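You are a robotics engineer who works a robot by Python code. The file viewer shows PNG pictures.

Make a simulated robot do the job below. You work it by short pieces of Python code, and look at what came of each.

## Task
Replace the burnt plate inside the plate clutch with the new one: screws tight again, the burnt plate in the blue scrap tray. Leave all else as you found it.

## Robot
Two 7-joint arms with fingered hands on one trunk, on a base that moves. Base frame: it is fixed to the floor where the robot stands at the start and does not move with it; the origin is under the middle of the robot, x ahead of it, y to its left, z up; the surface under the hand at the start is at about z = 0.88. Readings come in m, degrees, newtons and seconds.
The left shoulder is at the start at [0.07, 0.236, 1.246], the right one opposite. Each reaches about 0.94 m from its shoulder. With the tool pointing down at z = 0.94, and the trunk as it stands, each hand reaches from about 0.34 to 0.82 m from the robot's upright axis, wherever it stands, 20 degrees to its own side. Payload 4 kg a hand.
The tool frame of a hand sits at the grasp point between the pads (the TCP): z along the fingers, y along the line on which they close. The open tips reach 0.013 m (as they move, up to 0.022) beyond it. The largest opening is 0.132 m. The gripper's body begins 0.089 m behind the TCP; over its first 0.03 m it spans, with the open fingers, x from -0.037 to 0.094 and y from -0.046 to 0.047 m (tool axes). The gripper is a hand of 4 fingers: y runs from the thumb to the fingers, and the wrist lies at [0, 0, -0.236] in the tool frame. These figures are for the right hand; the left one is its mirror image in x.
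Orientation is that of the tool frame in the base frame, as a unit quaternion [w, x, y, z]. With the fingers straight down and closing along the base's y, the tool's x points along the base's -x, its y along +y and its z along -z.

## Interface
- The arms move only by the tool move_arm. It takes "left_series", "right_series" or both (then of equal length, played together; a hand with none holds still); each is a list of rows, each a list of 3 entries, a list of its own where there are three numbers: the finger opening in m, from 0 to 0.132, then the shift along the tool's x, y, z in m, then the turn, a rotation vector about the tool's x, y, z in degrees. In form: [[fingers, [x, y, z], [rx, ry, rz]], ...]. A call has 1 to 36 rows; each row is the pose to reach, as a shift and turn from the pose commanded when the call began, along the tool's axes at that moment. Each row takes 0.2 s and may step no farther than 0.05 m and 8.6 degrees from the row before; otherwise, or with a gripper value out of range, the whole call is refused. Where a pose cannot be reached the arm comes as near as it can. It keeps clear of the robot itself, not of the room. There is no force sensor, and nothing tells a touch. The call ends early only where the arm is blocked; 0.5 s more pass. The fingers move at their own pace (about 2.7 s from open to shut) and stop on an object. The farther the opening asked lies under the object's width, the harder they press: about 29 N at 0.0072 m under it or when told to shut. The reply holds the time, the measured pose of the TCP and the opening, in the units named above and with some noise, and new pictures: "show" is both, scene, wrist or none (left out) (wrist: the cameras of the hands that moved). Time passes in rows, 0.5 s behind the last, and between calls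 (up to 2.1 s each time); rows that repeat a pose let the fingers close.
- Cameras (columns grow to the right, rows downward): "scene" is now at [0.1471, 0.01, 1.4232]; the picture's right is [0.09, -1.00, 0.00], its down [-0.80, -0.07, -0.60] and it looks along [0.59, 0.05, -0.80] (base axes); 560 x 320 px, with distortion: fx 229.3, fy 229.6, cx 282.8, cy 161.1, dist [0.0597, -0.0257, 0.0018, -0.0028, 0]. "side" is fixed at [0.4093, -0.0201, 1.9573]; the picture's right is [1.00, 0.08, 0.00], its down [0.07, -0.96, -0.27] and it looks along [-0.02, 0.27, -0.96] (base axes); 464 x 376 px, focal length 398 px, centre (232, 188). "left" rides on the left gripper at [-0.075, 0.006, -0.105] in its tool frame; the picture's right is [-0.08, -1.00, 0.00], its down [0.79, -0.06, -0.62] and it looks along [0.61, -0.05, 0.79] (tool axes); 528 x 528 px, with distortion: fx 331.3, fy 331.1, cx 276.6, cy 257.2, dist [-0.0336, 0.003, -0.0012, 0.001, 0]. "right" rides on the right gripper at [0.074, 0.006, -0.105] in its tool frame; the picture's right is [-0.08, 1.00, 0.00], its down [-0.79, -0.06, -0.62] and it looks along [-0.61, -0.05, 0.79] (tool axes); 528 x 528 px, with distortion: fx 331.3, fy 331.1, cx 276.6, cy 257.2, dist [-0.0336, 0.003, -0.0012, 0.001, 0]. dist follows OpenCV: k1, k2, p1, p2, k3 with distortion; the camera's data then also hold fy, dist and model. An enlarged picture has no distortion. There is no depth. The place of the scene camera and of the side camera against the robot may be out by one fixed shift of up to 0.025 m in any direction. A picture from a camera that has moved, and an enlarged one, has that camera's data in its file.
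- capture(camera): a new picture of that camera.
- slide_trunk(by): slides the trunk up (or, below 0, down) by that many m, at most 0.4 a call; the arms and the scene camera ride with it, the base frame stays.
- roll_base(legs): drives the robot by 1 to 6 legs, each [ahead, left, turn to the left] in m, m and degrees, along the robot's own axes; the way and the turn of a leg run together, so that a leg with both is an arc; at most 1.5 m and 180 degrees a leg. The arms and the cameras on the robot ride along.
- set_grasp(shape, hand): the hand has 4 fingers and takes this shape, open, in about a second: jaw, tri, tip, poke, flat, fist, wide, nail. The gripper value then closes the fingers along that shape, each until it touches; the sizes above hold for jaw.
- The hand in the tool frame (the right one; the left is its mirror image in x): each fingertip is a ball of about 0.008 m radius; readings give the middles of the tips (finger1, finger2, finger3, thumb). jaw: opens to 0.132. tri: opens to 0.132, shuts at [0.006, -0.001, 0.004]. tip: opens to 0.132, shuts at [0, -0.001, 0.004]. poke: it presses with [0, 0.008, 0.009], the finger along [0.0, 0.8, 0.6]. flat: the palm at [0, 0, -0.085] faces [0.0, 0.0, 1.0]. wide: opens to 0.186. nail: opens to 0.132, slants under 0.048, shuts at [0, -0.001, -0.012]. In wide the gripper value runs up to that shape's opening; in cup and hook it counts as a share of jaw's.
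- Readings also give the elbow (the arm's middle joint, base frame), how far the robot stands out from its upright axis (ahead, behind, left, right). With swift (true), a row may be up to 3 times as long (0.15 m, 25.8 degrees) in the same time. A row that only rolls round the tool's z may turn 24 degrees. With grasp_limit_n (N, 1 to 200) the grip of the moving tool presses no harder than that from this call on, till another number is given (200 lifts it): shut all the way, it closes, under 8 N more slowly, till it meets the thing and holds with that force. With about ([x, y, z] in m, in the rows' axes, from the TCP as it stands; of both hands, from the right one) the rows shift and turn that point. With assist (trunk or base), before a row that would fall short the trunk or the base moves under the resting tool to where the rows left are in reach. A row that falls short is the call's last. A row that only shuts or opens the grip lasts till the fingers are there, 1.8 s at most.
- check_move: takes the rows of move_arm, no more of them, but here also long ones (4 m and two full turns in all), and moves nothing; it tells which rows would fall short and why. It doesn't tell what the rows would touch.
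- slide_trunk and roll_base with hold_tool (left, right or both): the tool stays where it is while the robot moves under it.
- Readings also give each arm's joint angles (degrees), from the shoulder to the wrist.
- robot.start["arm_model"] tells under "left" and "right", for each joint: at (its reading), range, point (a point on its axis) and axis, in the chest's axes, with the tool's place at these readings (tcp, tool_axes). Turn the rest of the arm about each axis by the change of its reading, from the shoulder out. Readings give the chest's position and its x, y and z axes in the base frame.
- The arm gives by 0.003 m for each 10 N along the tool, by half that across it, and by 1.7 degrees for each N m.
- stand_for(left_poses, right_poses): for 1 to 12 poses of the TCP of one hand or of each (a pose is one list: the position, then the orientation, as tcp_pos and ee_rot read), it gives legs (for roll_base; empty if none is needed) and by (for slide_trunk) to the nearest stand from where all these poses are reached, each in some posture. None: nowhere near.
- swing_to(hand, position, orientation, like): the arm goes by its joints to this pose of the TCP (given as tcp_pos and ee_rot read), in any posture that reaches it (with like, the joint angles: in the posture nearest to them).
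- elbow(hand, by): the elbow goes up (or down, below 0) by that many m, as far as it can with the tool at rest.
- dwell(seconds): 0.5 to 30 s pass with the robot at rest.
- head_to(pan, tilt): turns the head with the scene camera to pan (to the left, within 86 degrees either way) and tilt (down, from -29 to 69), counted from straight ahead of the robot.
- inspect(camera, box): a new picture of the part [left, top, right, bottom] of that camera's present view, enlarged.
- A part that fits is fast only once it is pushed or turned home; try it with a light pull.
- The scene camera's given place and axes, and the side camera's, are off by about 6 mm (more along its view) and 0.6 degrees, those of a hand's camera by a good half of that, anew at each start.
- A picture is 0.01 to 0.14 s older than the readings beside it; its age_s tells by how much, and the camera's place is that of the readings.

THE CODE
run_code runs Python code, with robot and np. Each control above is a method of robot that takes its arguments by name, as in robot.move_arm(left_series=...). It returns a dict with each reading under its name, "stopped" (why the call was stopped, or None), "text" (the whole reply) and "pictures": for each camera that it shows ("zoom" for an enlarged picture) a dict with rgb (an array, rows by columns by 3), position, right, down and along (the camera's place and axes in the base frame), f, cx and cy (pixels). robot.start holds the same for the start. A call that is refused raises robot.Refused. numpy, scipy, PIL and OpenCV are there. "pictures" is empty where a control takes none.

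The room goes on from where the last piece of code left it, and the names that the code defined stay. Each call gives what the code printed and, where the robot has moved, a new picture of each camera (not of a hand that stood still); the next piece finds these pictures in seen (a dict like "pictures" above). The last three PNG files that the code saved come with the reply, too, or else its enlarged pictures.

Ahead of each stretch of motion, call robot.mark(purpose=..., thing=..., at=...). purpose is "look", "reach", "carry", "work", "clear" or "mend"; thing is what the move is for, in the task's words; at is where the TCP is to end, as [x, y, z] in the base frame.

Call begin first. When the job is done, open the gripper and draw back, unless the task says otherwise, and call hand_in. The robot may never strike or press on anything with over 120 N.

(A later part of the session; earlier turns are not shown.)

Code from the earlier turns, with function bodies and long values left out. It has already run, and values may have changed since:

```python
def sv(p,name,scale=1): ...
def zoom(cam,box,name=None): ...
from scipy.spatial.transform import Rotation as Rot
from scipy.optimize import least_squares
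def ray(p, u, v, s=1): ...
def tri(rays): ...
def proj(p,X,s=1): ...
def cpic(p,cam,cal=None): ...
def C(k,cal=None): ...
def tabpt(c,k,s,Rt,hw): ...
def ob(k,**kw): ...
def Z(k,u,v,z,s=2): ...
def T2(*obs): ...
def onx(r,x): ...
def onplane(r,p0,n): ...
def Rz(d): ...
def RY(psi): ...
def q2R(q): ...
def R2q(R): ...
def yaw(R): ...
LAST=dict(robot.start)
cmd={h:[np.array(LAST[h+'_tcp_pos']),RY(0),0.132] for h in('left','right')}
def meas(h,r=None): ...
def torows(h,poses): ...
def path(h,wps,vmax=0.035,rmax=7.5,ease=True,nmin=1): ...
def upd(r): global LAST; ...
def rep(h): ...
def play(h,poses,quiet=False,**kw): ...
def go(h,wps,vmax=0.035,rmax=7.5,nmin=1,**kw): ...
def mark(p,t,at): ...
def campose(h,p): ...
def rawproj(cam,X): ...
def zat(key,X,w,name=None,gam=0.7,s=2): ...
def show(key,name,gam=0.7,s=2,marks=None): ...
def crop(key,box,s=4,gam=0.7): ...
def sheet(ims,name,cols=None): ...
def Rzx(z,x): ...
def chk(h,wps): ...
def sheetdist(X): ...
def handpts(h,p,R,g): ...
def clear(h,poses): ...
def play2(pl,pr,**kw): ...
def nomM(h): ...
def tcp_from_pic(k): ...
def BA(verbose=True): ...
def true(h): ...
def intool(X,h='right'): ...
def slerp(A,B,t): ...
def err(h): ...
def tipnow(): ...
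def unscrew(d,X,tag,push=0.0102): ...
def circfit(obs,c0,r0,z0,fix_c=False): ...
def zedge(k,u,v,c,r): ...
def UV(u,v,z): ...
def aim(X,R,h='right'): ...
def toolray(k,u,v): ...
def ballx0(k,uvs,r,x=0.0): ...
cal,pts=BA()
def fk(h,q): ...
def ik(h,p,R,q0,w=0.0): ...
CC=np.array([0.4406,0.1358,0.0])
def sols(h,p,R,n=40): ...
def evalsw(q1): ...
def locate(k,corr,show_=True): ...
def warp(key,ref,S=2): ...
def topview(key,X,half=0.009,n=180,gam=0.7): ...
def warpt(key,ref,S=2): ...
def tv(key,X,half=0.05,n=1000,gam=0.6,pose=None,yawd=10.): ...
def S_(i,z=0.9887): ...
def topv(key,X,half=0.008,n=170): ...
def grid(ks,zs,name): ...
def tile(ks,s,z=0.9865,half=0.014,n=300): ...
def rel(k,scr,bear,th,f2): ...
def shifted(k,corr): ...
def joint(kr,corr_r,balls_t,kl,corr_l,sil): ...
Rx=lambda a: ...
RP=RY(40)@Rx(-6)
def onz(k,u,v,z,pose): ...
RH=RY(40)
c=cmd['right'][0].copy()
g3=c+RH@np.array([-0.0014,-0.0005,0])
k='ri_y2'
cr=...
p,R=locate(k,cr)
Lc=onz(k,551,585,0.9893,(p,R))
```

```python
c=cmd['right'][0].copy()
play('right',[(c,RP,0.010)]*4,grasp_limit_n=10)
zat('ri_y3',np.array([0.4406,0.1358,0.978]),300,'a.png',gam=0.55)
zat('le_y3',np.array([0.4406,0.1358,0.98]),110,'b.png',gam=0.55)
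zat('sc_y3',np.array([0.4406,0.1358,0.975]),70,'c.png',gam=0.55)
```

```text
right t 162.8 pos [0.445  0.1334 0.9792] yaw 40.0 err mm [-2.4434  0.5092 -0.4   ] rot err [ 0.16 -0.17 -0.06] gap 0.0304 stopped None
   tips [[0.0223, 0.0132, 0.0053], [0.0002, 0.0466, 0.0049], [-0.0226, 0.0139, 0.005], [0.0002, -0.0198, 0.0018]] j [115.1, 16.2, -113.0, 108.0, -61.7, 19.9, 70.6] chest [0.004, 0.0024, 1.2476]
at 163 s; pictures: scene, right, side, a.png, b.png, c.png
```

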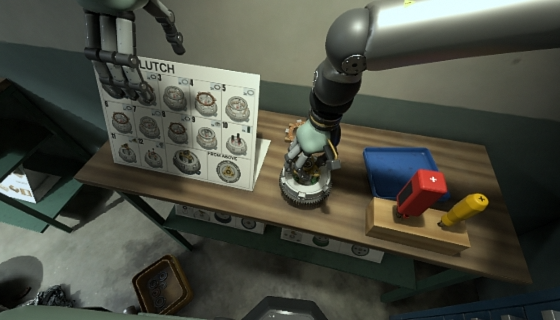

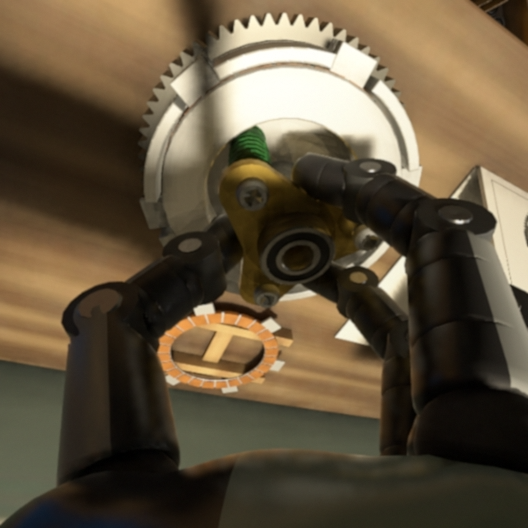

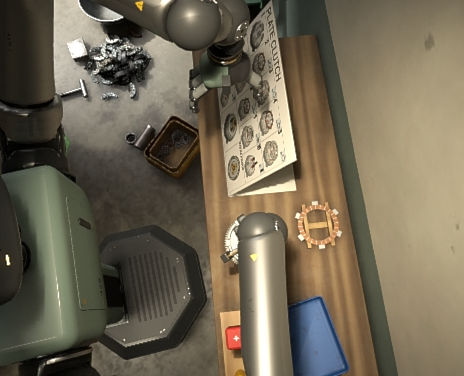

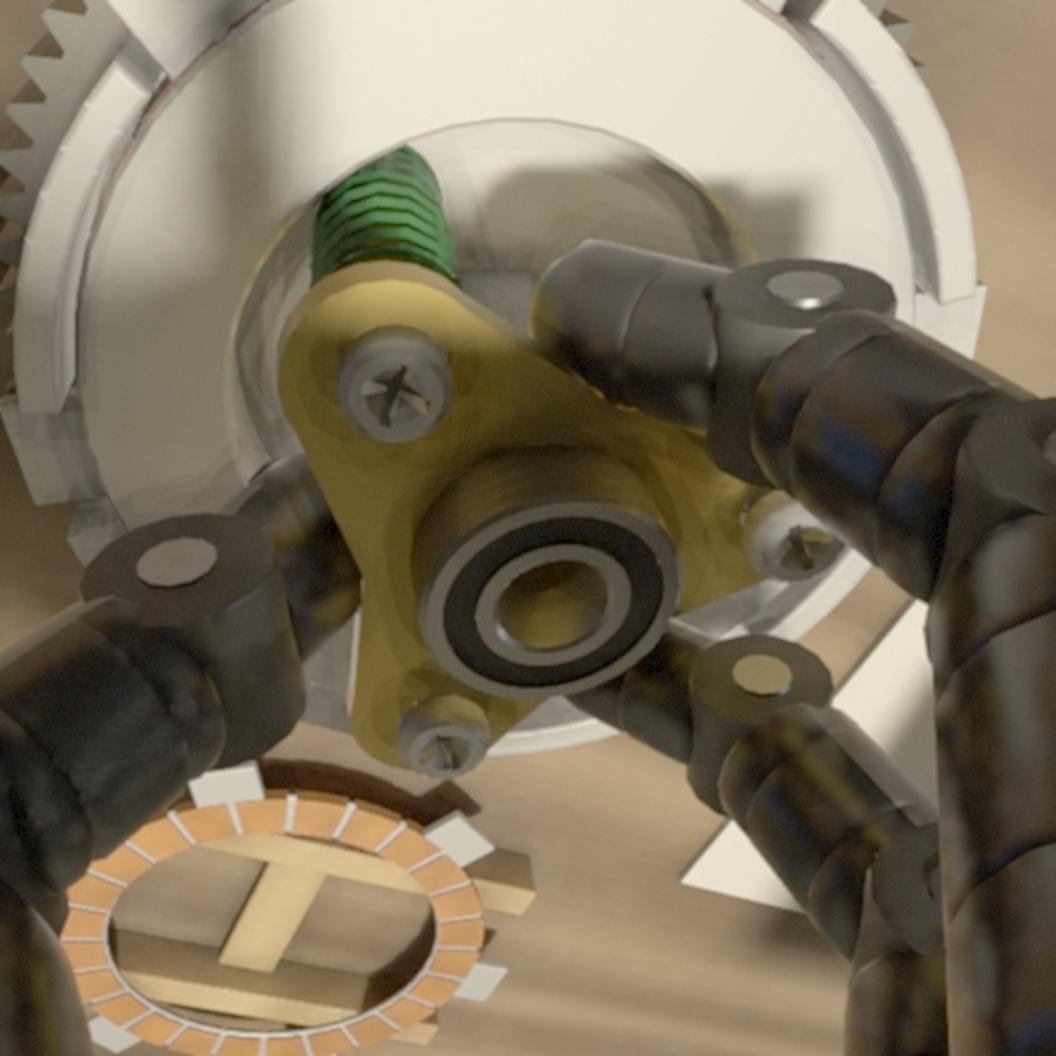

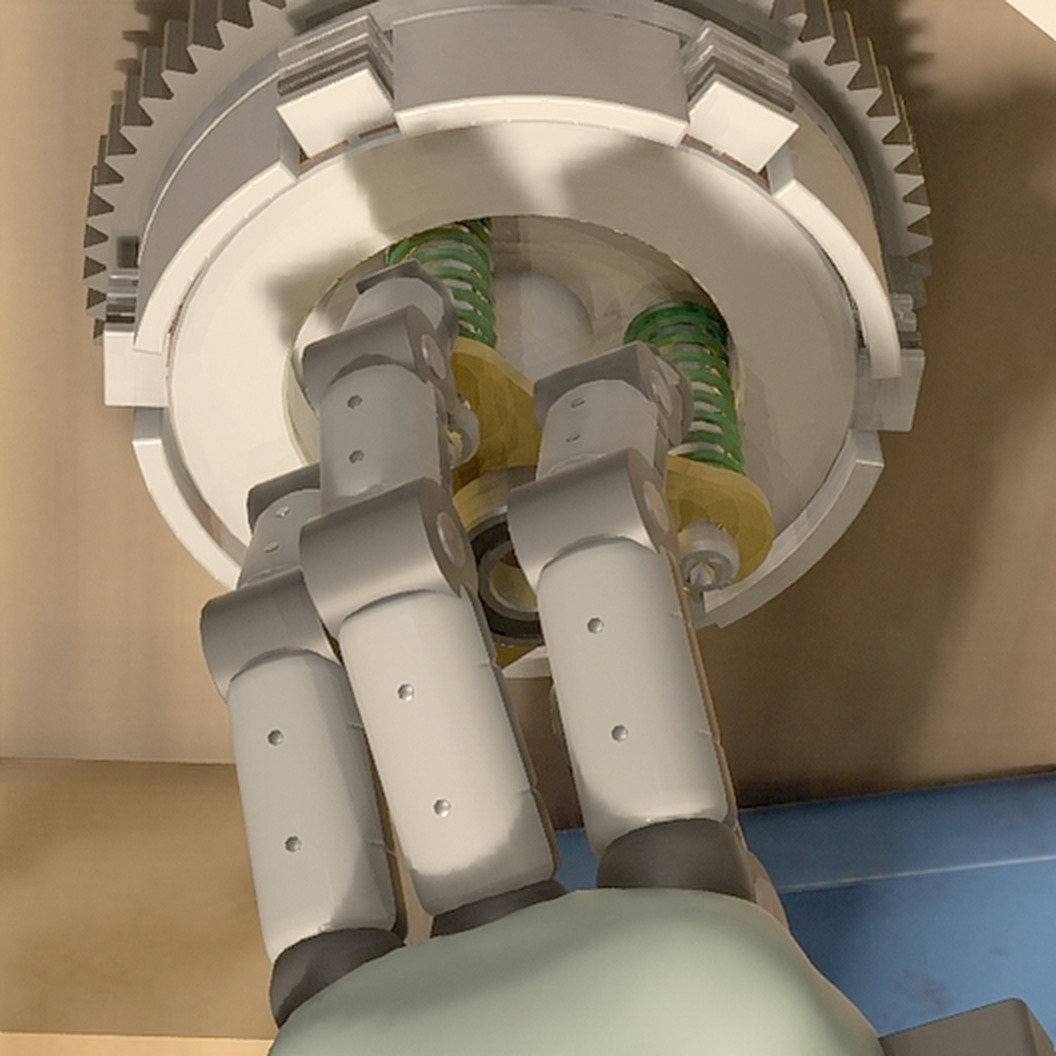

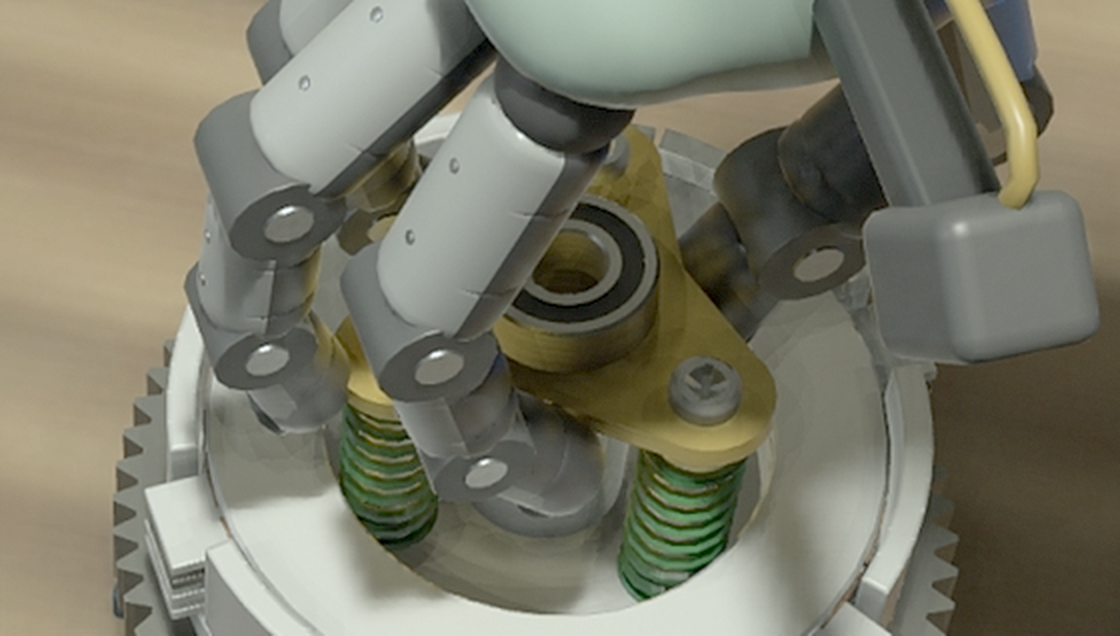

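```python
c=cmd['right'][0].copy()
LIFT_PICK=[c.copy(),RP.copy()]
mark('carry','lifter plate with its three screws',[0.622,0.0,0.908])
play('right',[(c+[0,0,z],RP,0.010) for z in (0.002,0.004,0.007,0.010)])
zat('ri_y4',np.array([0.4406,0.1358,0.988]),300,'a.png',gam=0.55)
zat('le_y4',np.array([0.4406,0.1358,0.985]),110,'b.png',gam=0.55)
zat('sc_y4',np.array([0.4406,0.1358,0.98]),70,'c.png',gam=0.55)
```

```text
right t 164.1 pos [0.4435 0.1331 0.9889] yaw 39.9 err mm [-3.9434  0.2092 -0.7   ] rot err [ 0.05 -0.21 -0.09] gap 0.0267 stopped None
   tips [[0.0227, 0.0125, 0.0056], [0.0004, 0.0419, 0.0053], [-0.023, 0.0134, 0.0056], [0.0, -0.017, 0.001]] j [116.8, 16.0, -113.2, 108.3, -61.3, 21.3, 71.1] chest [0.0037, 0.0023, 1.2459]
at 164 s; pictures: scene, right, side, a.png, b.png, c.png
```

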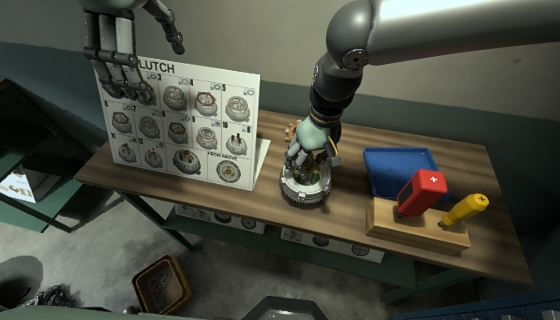

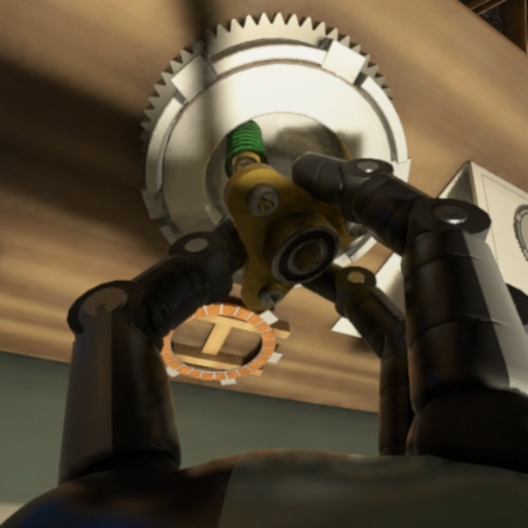

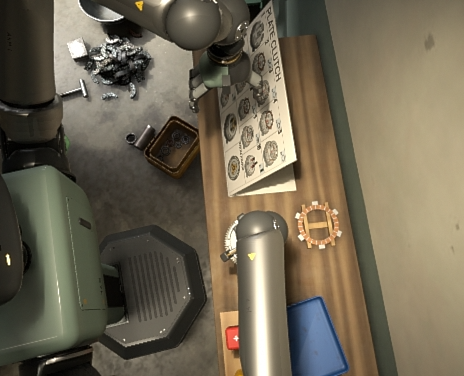

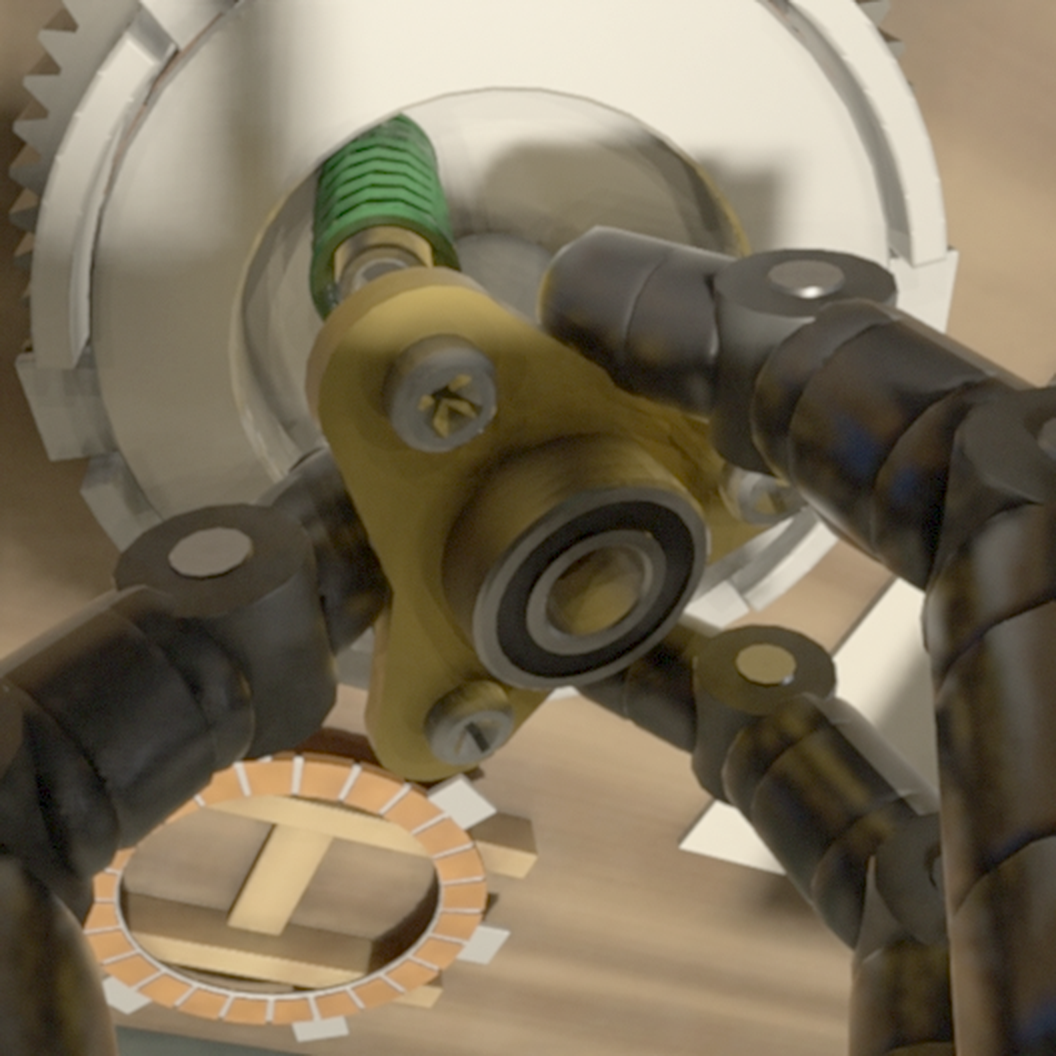

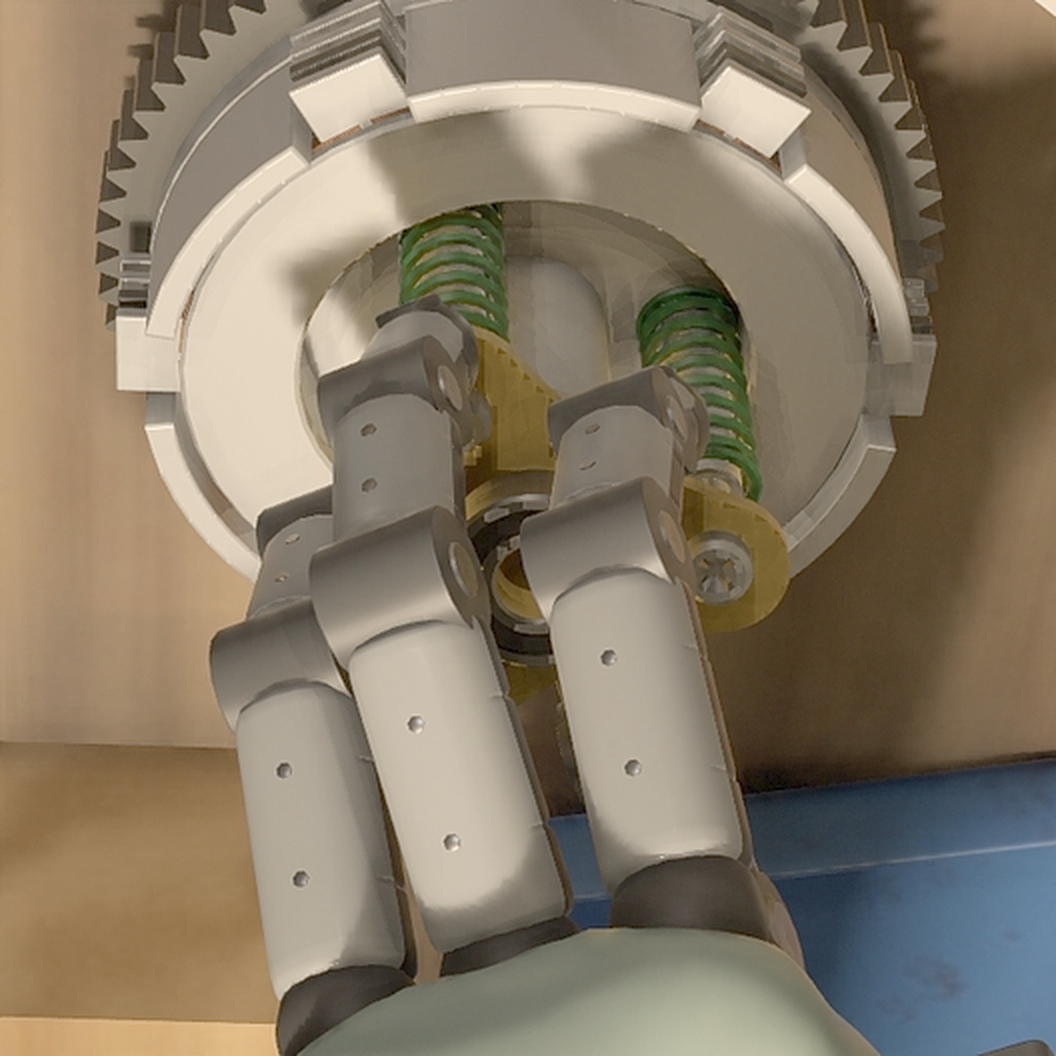

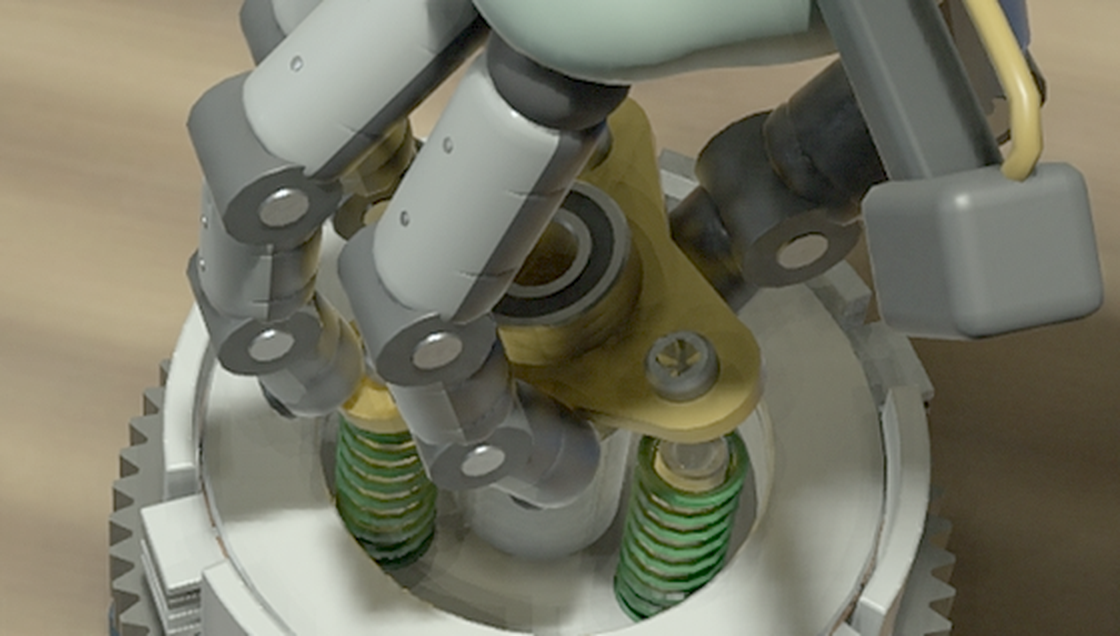

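```python
X=S_(1,0.982)
zat('ri_y5',X,110,'a.png',gam=0.5)
zat('sc_y5',X,40,'b.png',gam=0.55)
zat('le_y5',X,50,'c.png',gam=0.55)
```

```text
at 164 s; pictures: a.png, b.png, c.png
```

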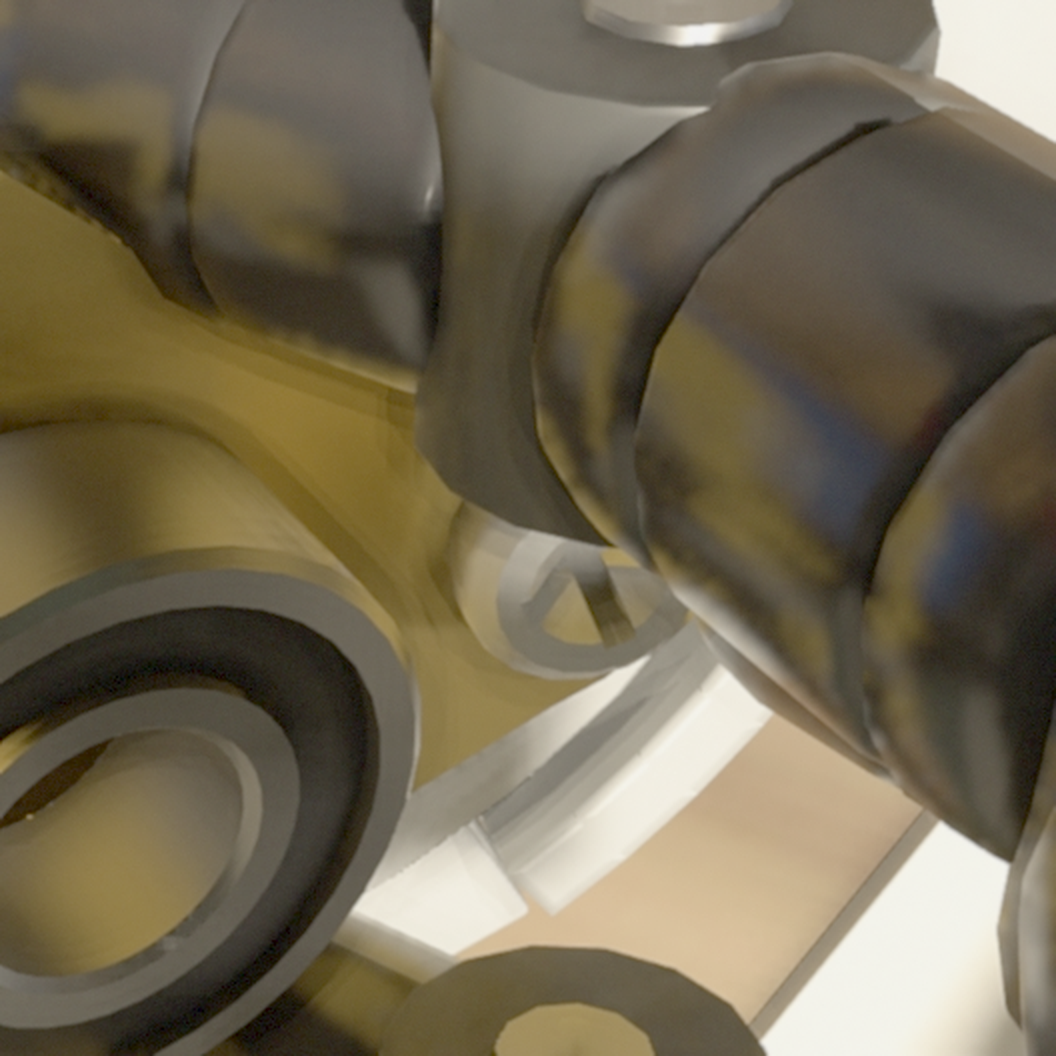

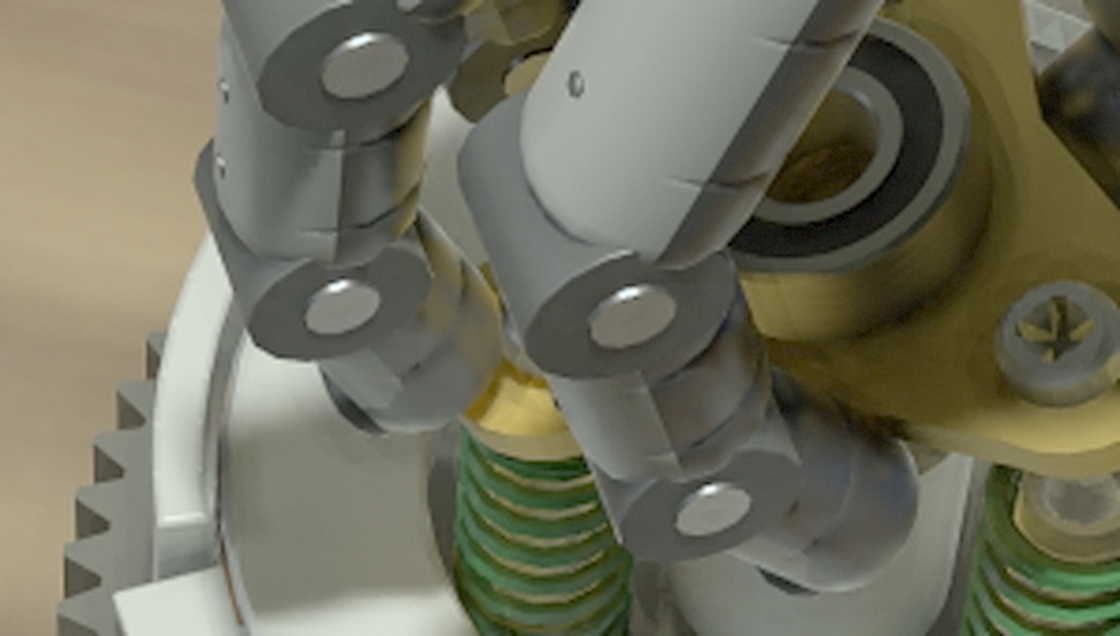

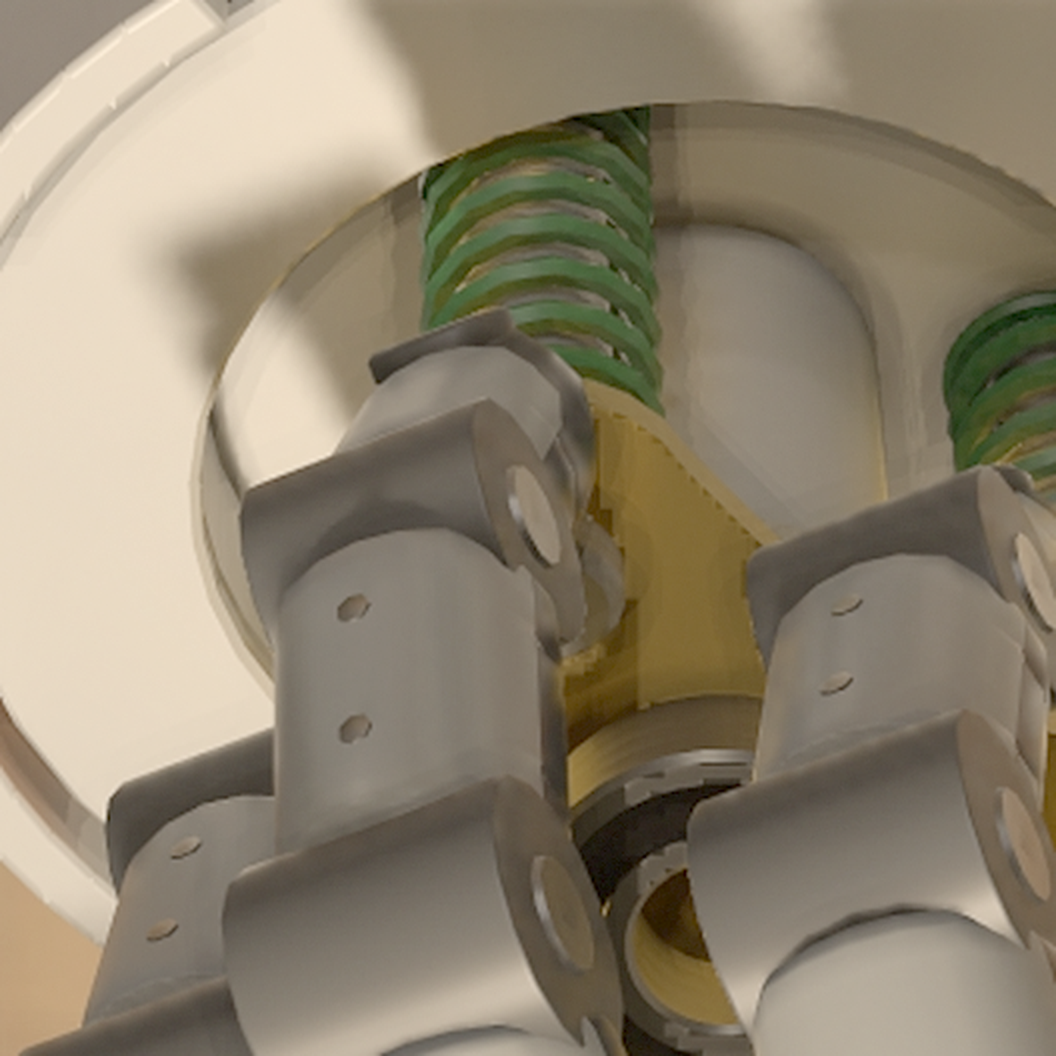

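```python
def posed(k,pose):
    q=dict(C(k));p0,R0_=tcp_from_pic(k);Q=pose[1]@R0_.T
    q['position']=pose[0]+Q@(q['position']-p0)
    for a in('right','down','along'): q[a]=Q@q[a]
    return q
k='ri_y4'
print({n:np.round(proj(C(k),X,2)).tolist() for n,X in pts.items() if n[0]=='T'})
pose4=locate(k,[(pts['T5m'],16,357),(pts['T5p'],51,459),(pts['T2p'],957,251),(pts['T1p'],750,611)])
print(pose4[0])
LM={i:np.array([0.0269*np.cos(np.radians(10.1+120*i)),0.0269*np.sin(np.radians(10.1+120*i)),0.0044]) for i in range(3)};LM['b']=np.array([0,0,0.010])
def fit_lifter(obs,x0=None):
    def f(x):
        Q=Rot.from_rotvec(x[3:]).as_matrix()
        return np.concatenate([(proj(q,x[:3]+Q@LM[n],2)-[u,v])*w for q,n,u,v,w in obs])
    s=least_squares(f,np.array([*CC[:2],0.99,0,0,0]) if x0 is None else x0,x_scale=[.001]*3+[.01]*3)
    Q=Rot.from_rotvec(s.x[3:]).as_matrix();print('res',np.round(s.fun,1));return s.x[:3],Q
qr=posed('ri_y4',pose4);qr5=posed('ri_y5',pose4)
o,Q=fit_lifter([(qr,2,447,408,1),(qr,0,473,738,1),(qr,'b',594,587,1),(qr5,1,593,605,0.3),(C('sc_y4'),2,681,358,0.4),(C('le_y4'),0,717,572,0.4)])
print(o,np.degrees(Rot.from_matrix(Q).as_rotvec()),'tilt',np.degrees(np.arccos(Q[2,2])))
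for i in range(3):
    h=o+Q@(LM[i]*[1,1,0]);tip=o+Q@(LM[i]*[1,1,0]-[0,0,0.009]);print(i,'hole',np.round((h-S_(i,0.9793))*1000,1),'tip',np.round((tip-S_(i,0.9753))*1000,1))
for n,b in zip(('f1','f2','f3','th'),LAST['right_fingertips']):
    X=pose4[0]+pose4[1]@np.array(b);l=Rz(130).T@Q.T@(X-o);print(n,np.round(l*1000,1))
```

```text
{'T0p': [371.0, 699.0], 'T0m': [286.0, 676.0], 'T1p': [743.0, 617.0], 'T1m': [666.0, 661.0], 'T2p': [950.0, 260.0], 'T2m': [933.0, 360.0], 'T3p': [681.0, -158.0], 'T3m': [794.0, -91.0], 'T4p': [109.0, -16.0], 'T4m': [211.0, -108.0], 'T5p': [48.0, 468.0], 'T5m': [12.0, 371.0]}
locate: shift mm [1.6743 0.1254 0.1834] yaw 0.17 res [-0.1  2.6  0.2 -2.1  1.4 -0.2 -1.8 -0.5]
[0.4437 0.133  0.9879]
res [-0.3 -2.2 -3.4  2.4  0.7  1.1  2.3 -3.2 -2.4 -4.7  2.3 -3.6]
[0.4417 0.1392 0.9881] [-15.3858  -9.3239  -1.5844] tilt 17.989914915590987
0 hole [ 1.   3.  11.9] tip [2.4 0.6 7.4]
1 hole [2.3 2.7 0.6] tip [ 3.7  0.3 -4. ]
2 hole [-0.   4.3 14. ] tip [1.4 1.9 9.4]
f1 [ 7.5 25.1 -3.5]
f2 [34.7  4.1  9.8]
f3 [  9.2 -20.4  -0.6]
th [-20.9   1.5  -9.9]
at 164 s; pictures: none, as the robot has not moved
```

```python
c=LIFT_PICK[0].copy()
g4=c+RH@np.array([0.0002,0.0012,0]);g4[2]=0.9835
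mark('mend','lifter plate: set it back and grip its edge squarely',g4)
play('right',[(c+[0,0,z],RP,0.010) for z in (0.007,0.004,0.001,0.0)]+[(c,RP,0.030),(c,RP,0.092),(g4,RH,0.092),(g4,RH,0.092)])
zat('ri_y6',np.array([0.4406,0.1358,0.975]),400,'a.png',gam=0.55)
zat('sc_y6',np.array([0.4406,0.1358,0.975]),70,'c.png',gam=0.55)
```

```text
right t 168.7 pos [0.4449 0.1337 0.9837] yaw 39.9 err mm [-1.6189  0.0185  0.2   ] rot err [ 0.11  0.04 -0.12] gap 0.0979 stopped None
   tips [[0.0235, 0.0535, 0.0055], [-0.0003, 0.0627, 0.0064], [-0.0231, 0.0544, 0.0052], [-0.0005, -0.056, 0.0042]] j [117.6, 11.0, -113.8, 106.9, -64.7, 20.6, 73.0] chest [0.0043, 0.0018, 1.2466]
at 169 s; pictures: scene, right, side, a.png, c.png
```

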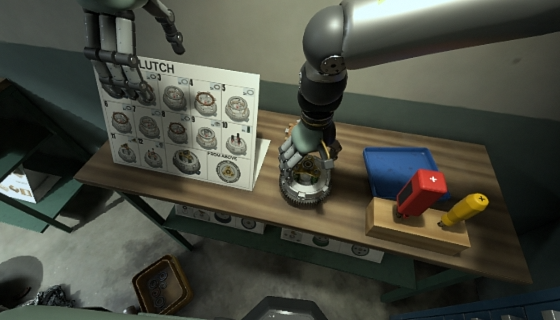

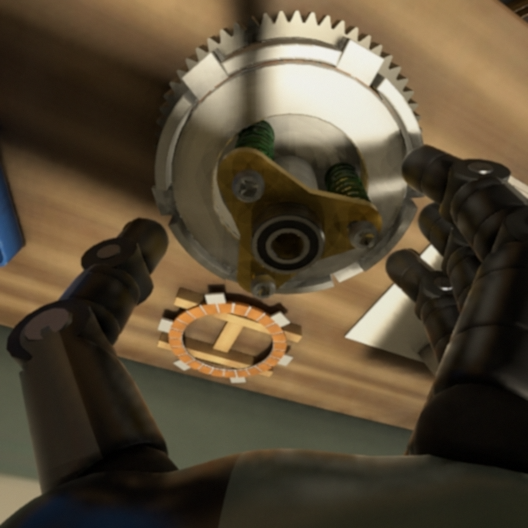

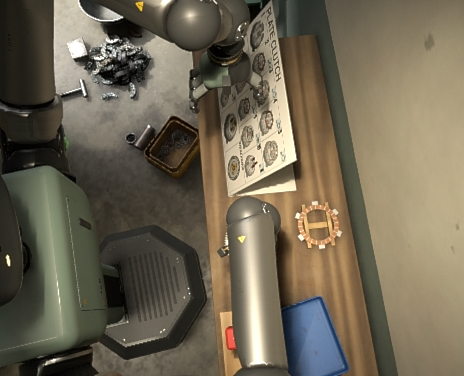

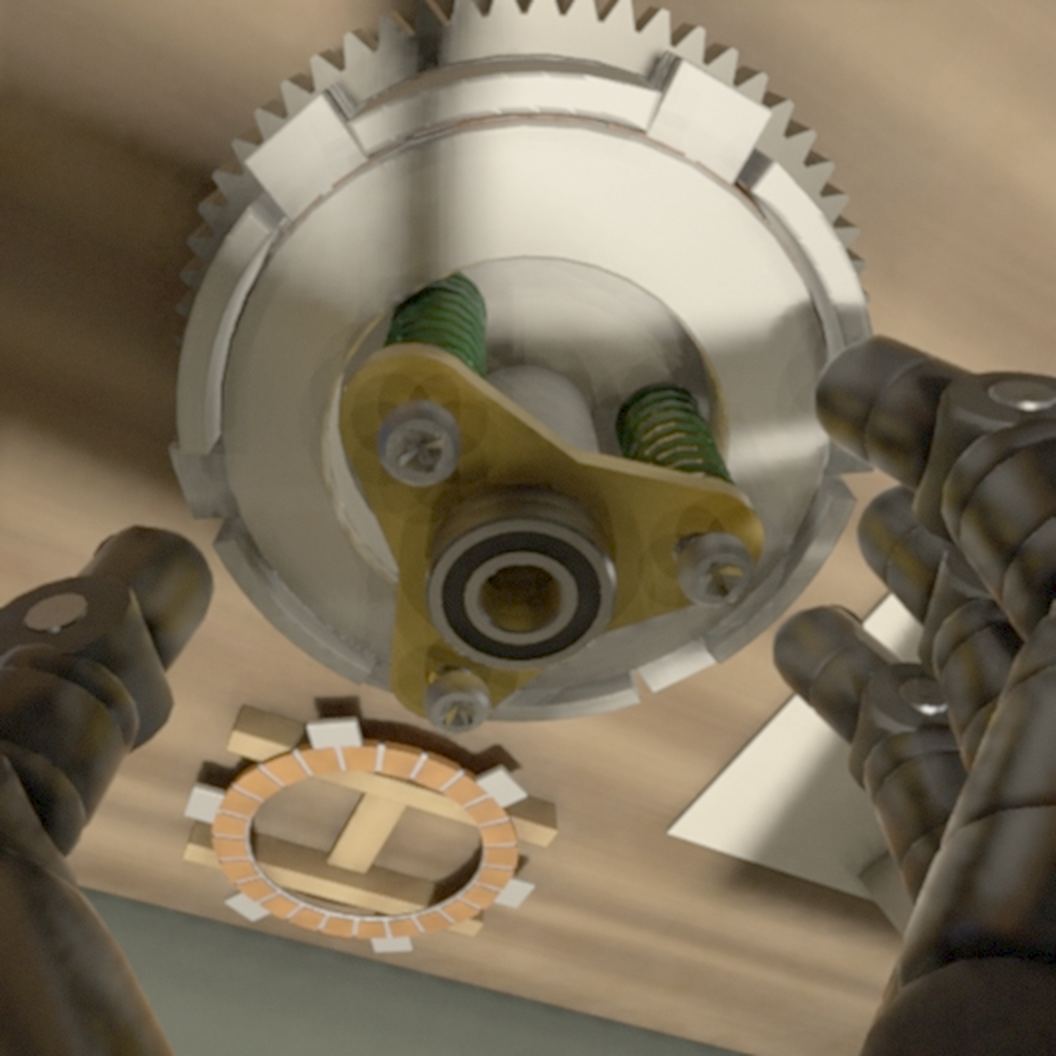

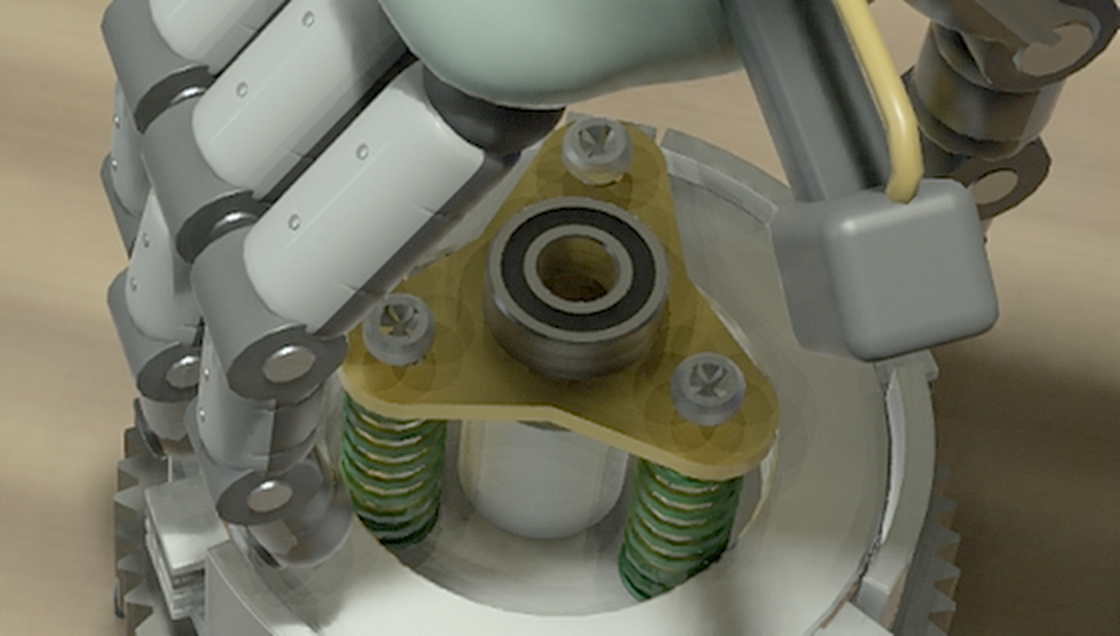

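```python
k='ri_y6'
cr=[(S_(2),419,453),(S_(0),459,714),(S_(1),722,579),(pts['T3p'],682,59),(pts['T3m'],770,114),(pts['T4p'],245,163),(pts['T4m'],325,92),(pts['T5m'],170,447),(pts['T5p'],195,518),(pts['T1p'],716,662),(pts['T1m'],655,693),(pts['T2m'],875,468)]
p,R=locate(k,cr);print(p,cmd['right'][0])
Lc=onz(k,521,594,0.9893,(p,R));print('bearing',Lc,(Lc-CC)[:2]*1000)
print('in level tool axes',RH.T@(Lc-p))
# plate plane by its outline, against the scene camera
qs=shifted('sc_y6',[(S_(2),708,378),(S_(0),597,141),(S_(1),400,318)]);qr=posed(k,(p,R))
def tri2(a,b):
    A=np.zeros((3,3));B=np.zeros(3)
    for o,d in(a,b): M=np.eye(3)-np.outer(d,d);A+=M;B+=M@o
    X=np.linalg.solve(A,B);return X,[round(np.linalg.norm(np.cross(d,X-o))*1000,2) for o,d in(a,b)]
print('waist top',tri2(ray(qs,551,406,2),ray(qr,577,462,2)))
print('bearing top',tri2(ray(qs,578,263,2),ray(qr,521,594,2)))
```

```text
locate: shift mm [-0.5104 -0.8694 -1.3106] yaw -0.12 res [ 2.7 -1.6 -0.3 -2.7 -2.5 -0.6  1.8 -0.1  2.7 -1.3 -0.3 -0.6 -3.8  2.3  0.1  1.5 -0.3  2.3  0.1  0.1 -0.4 -1.6 -0.4  3.1]
[0.4444 0.1324 0.9834] [0.4465 0.1337 0.9835]
bearing [0.4419 0.1344 0.9893] [ 1.2771 -1.3879]
in level tool axes [ 0.0007  0.0031 -0.0059]
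  far cam res [-0.8 -0.   0.7 -0.6  0.1  0.7]
waist top (array([0.4244, 0.1318, 0.9782]), [np.float64(0.11), np.float64(0.11)])
bearing top (array([0.4427, 0.135 , 0.989 ]), [np.float64(0.64), np.float64(0.64)])
at 169 s; pictures: none, as the robot has not moved
```

```python
g4=cmd['right'][0]+RH@np.array([0.0005,-0.0018,0.0008])
play('right',[(g4,RH,0.092)]+[(g4,RH,0.008)]*4,grasp_limit_n=7)
zat('ri_y7',np.array([0.4406,0.1358,0.978]),300,'a.png',gam=0.55)
zat('le_y7',np.array([0.4406,0.1358,0.98]),110,'b.png',gam=0.55)
zat('sc_y7',np.array([0.4406,0.1358,0.975]),70,'c.png',gam=0.55)
```

```text
right t 171.5 pos [0.444  0.133  0.9822] yaw 40.1 err mm [-3.2929  1.0188 -0.5   ] rot err [0.22 0.08 0.13] gap 0.0307 stopped None
   tips [[0.023, 0.016, 0.0061], [0.0001, 0.047, 0.0051], [-0.0232, 0.0146, 0.006], [0.0, -0.023, 0.0033]] j [117.5, 11.1, -113.9, 106.9, -64.6, 20.5, 72.8] chest [0.0038, 0.0021, 1.2466]
at 172 s; pictures: scene, right, side, a.png, b.png, c.png
```

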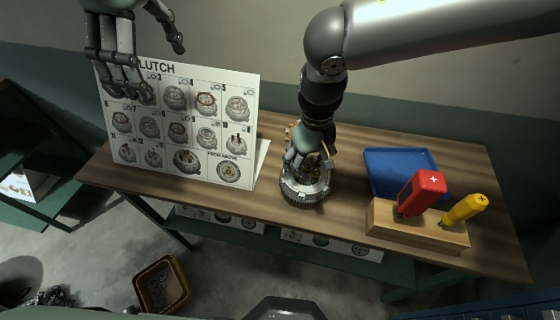

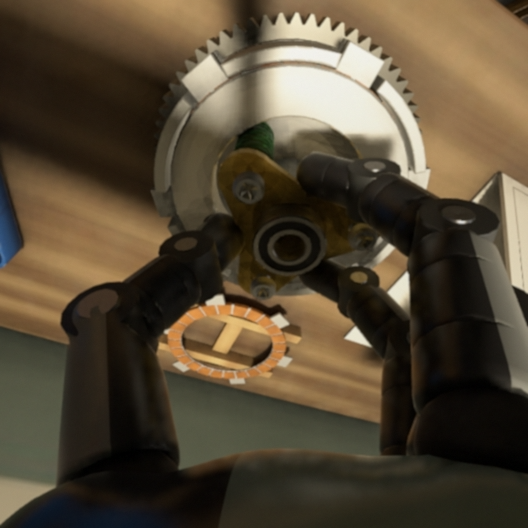

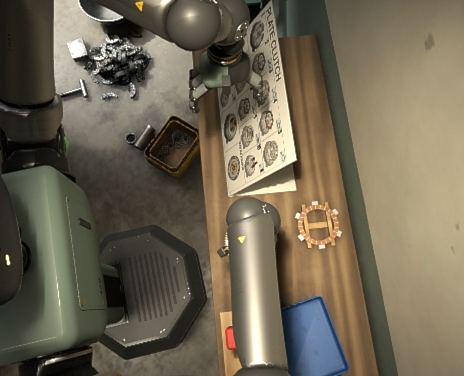

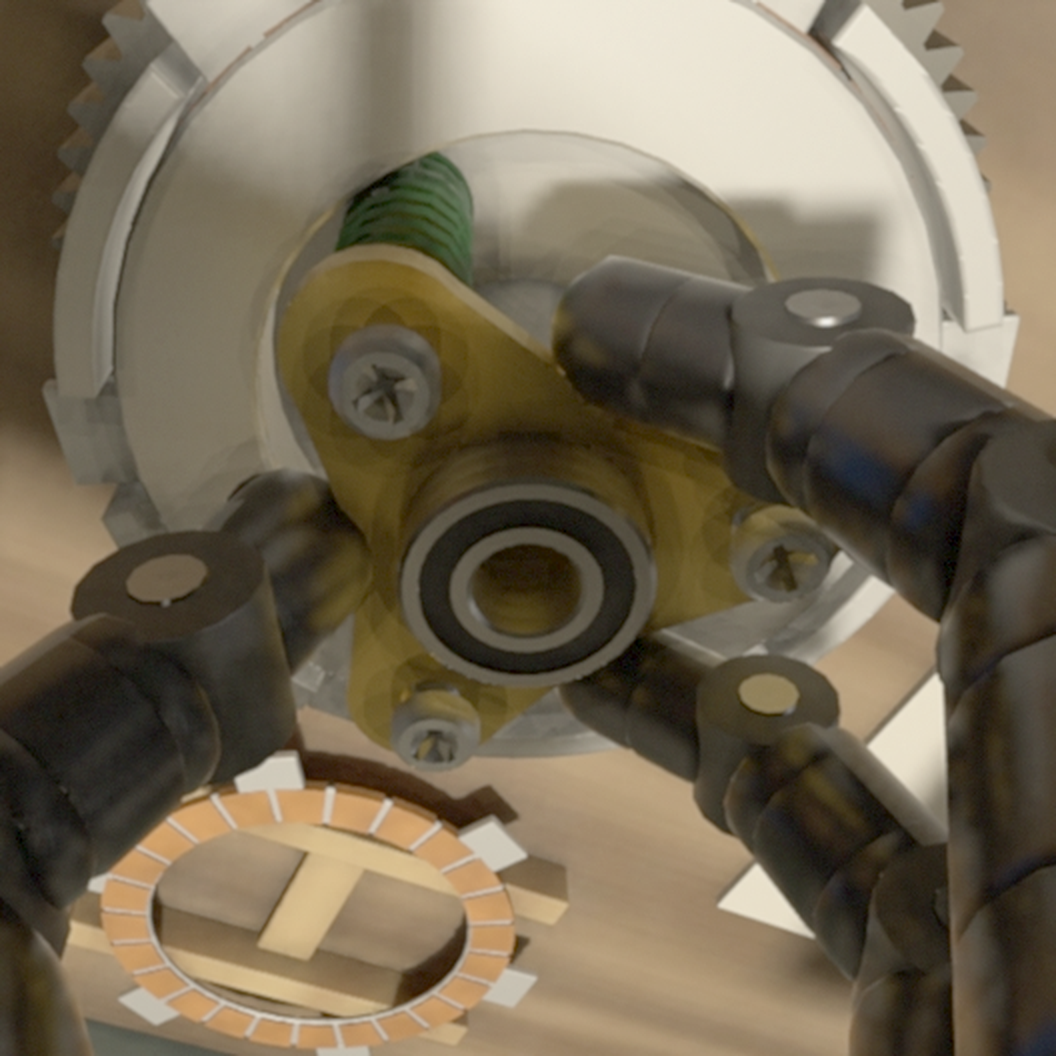

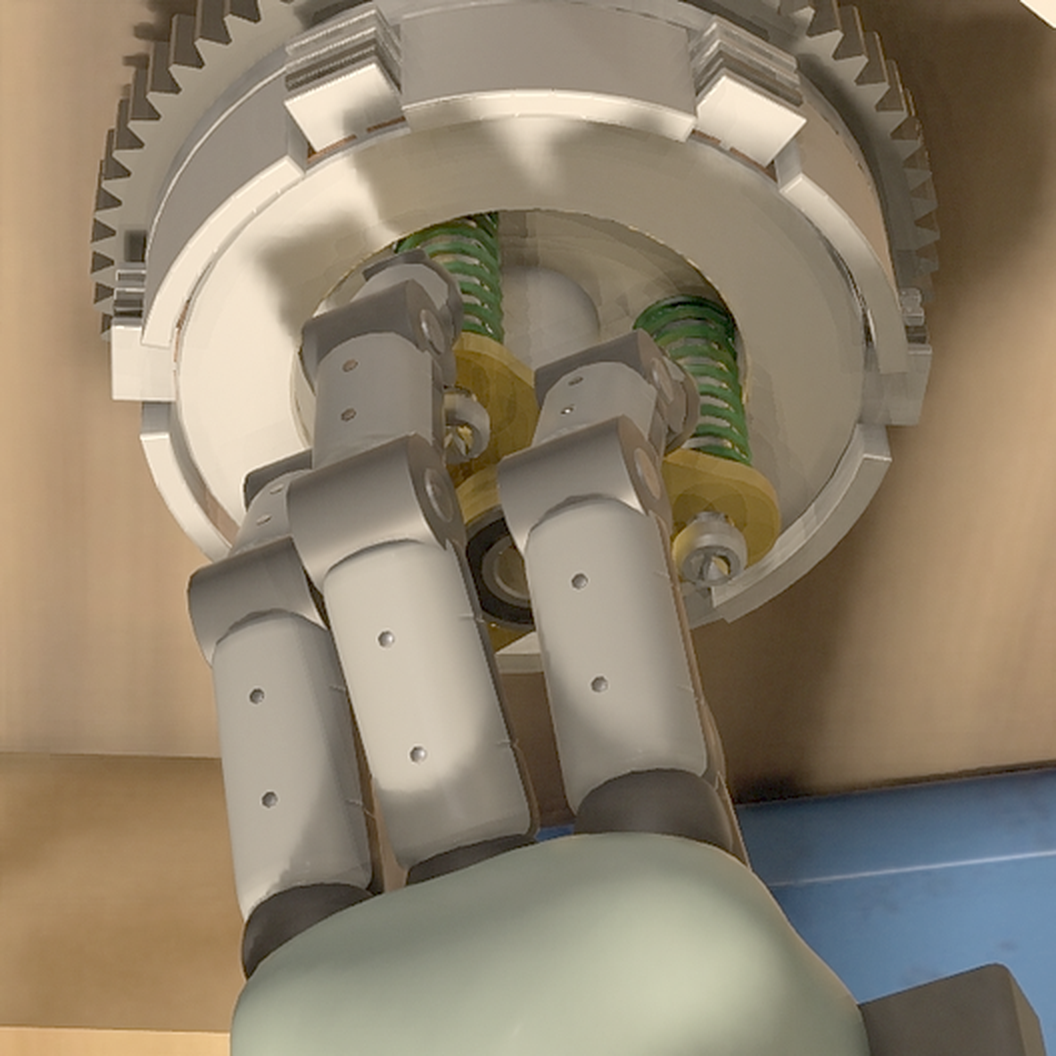

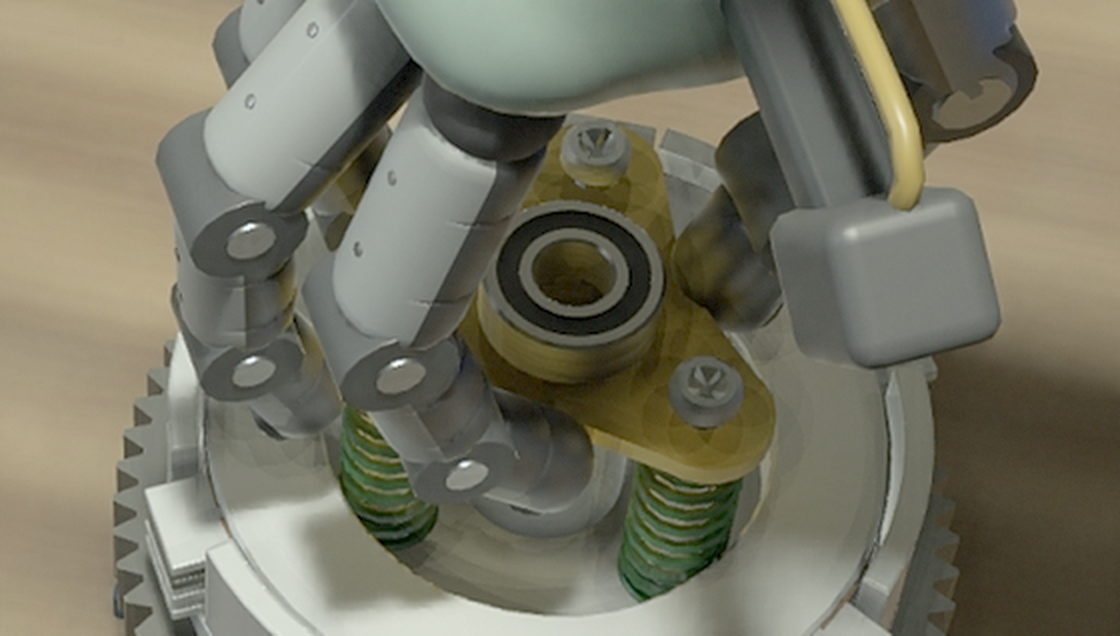

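```python
c=cmd['right'][0].copy()
LIFT_PICK=[c.copy(),RH.copy()]
mark('carry','lifter plate with its three screws',[0.622,0.0,0.908])
play('right',[(c+[0,0,z],RH,0.008) for z in (0.0015,0.003,0.005,0.007,0.009)])
zat('ri_y8',np.array([0.4406,0.1358,0.987]),300,'a.png',gam=0.55)
zat('le_y8',np.array([0.4406,0.1358,0.985]),110,'b.png',gam=0.55)
zat('sc_y8',np.array([0.4406,0.1358,0.98]),70,'c.png',gam=0.55)
```

```text
right t 172.7 pos [0.4447 0.1335 0.9902] yaw 40.1 err mm [-2.5929  1.5188 -1.5   ] rot err [0.22 0.08 0.13] gap 0.0306 stopped None
   tips [[0.023, 0.016, 0.0061], [0.0001, 0.047, 0.0051], [-0.0231, 0.0154, 0.006], [0.0, -0.023, 0.0033]] j [118.1, 11.3, -113.4, 107.1, -65.1, 21.2, 72.8] chest [0.0025, 0.0025, 1.2461]
at 173 s; pictures: scene, right, side, a.png, b.png, c.png
```

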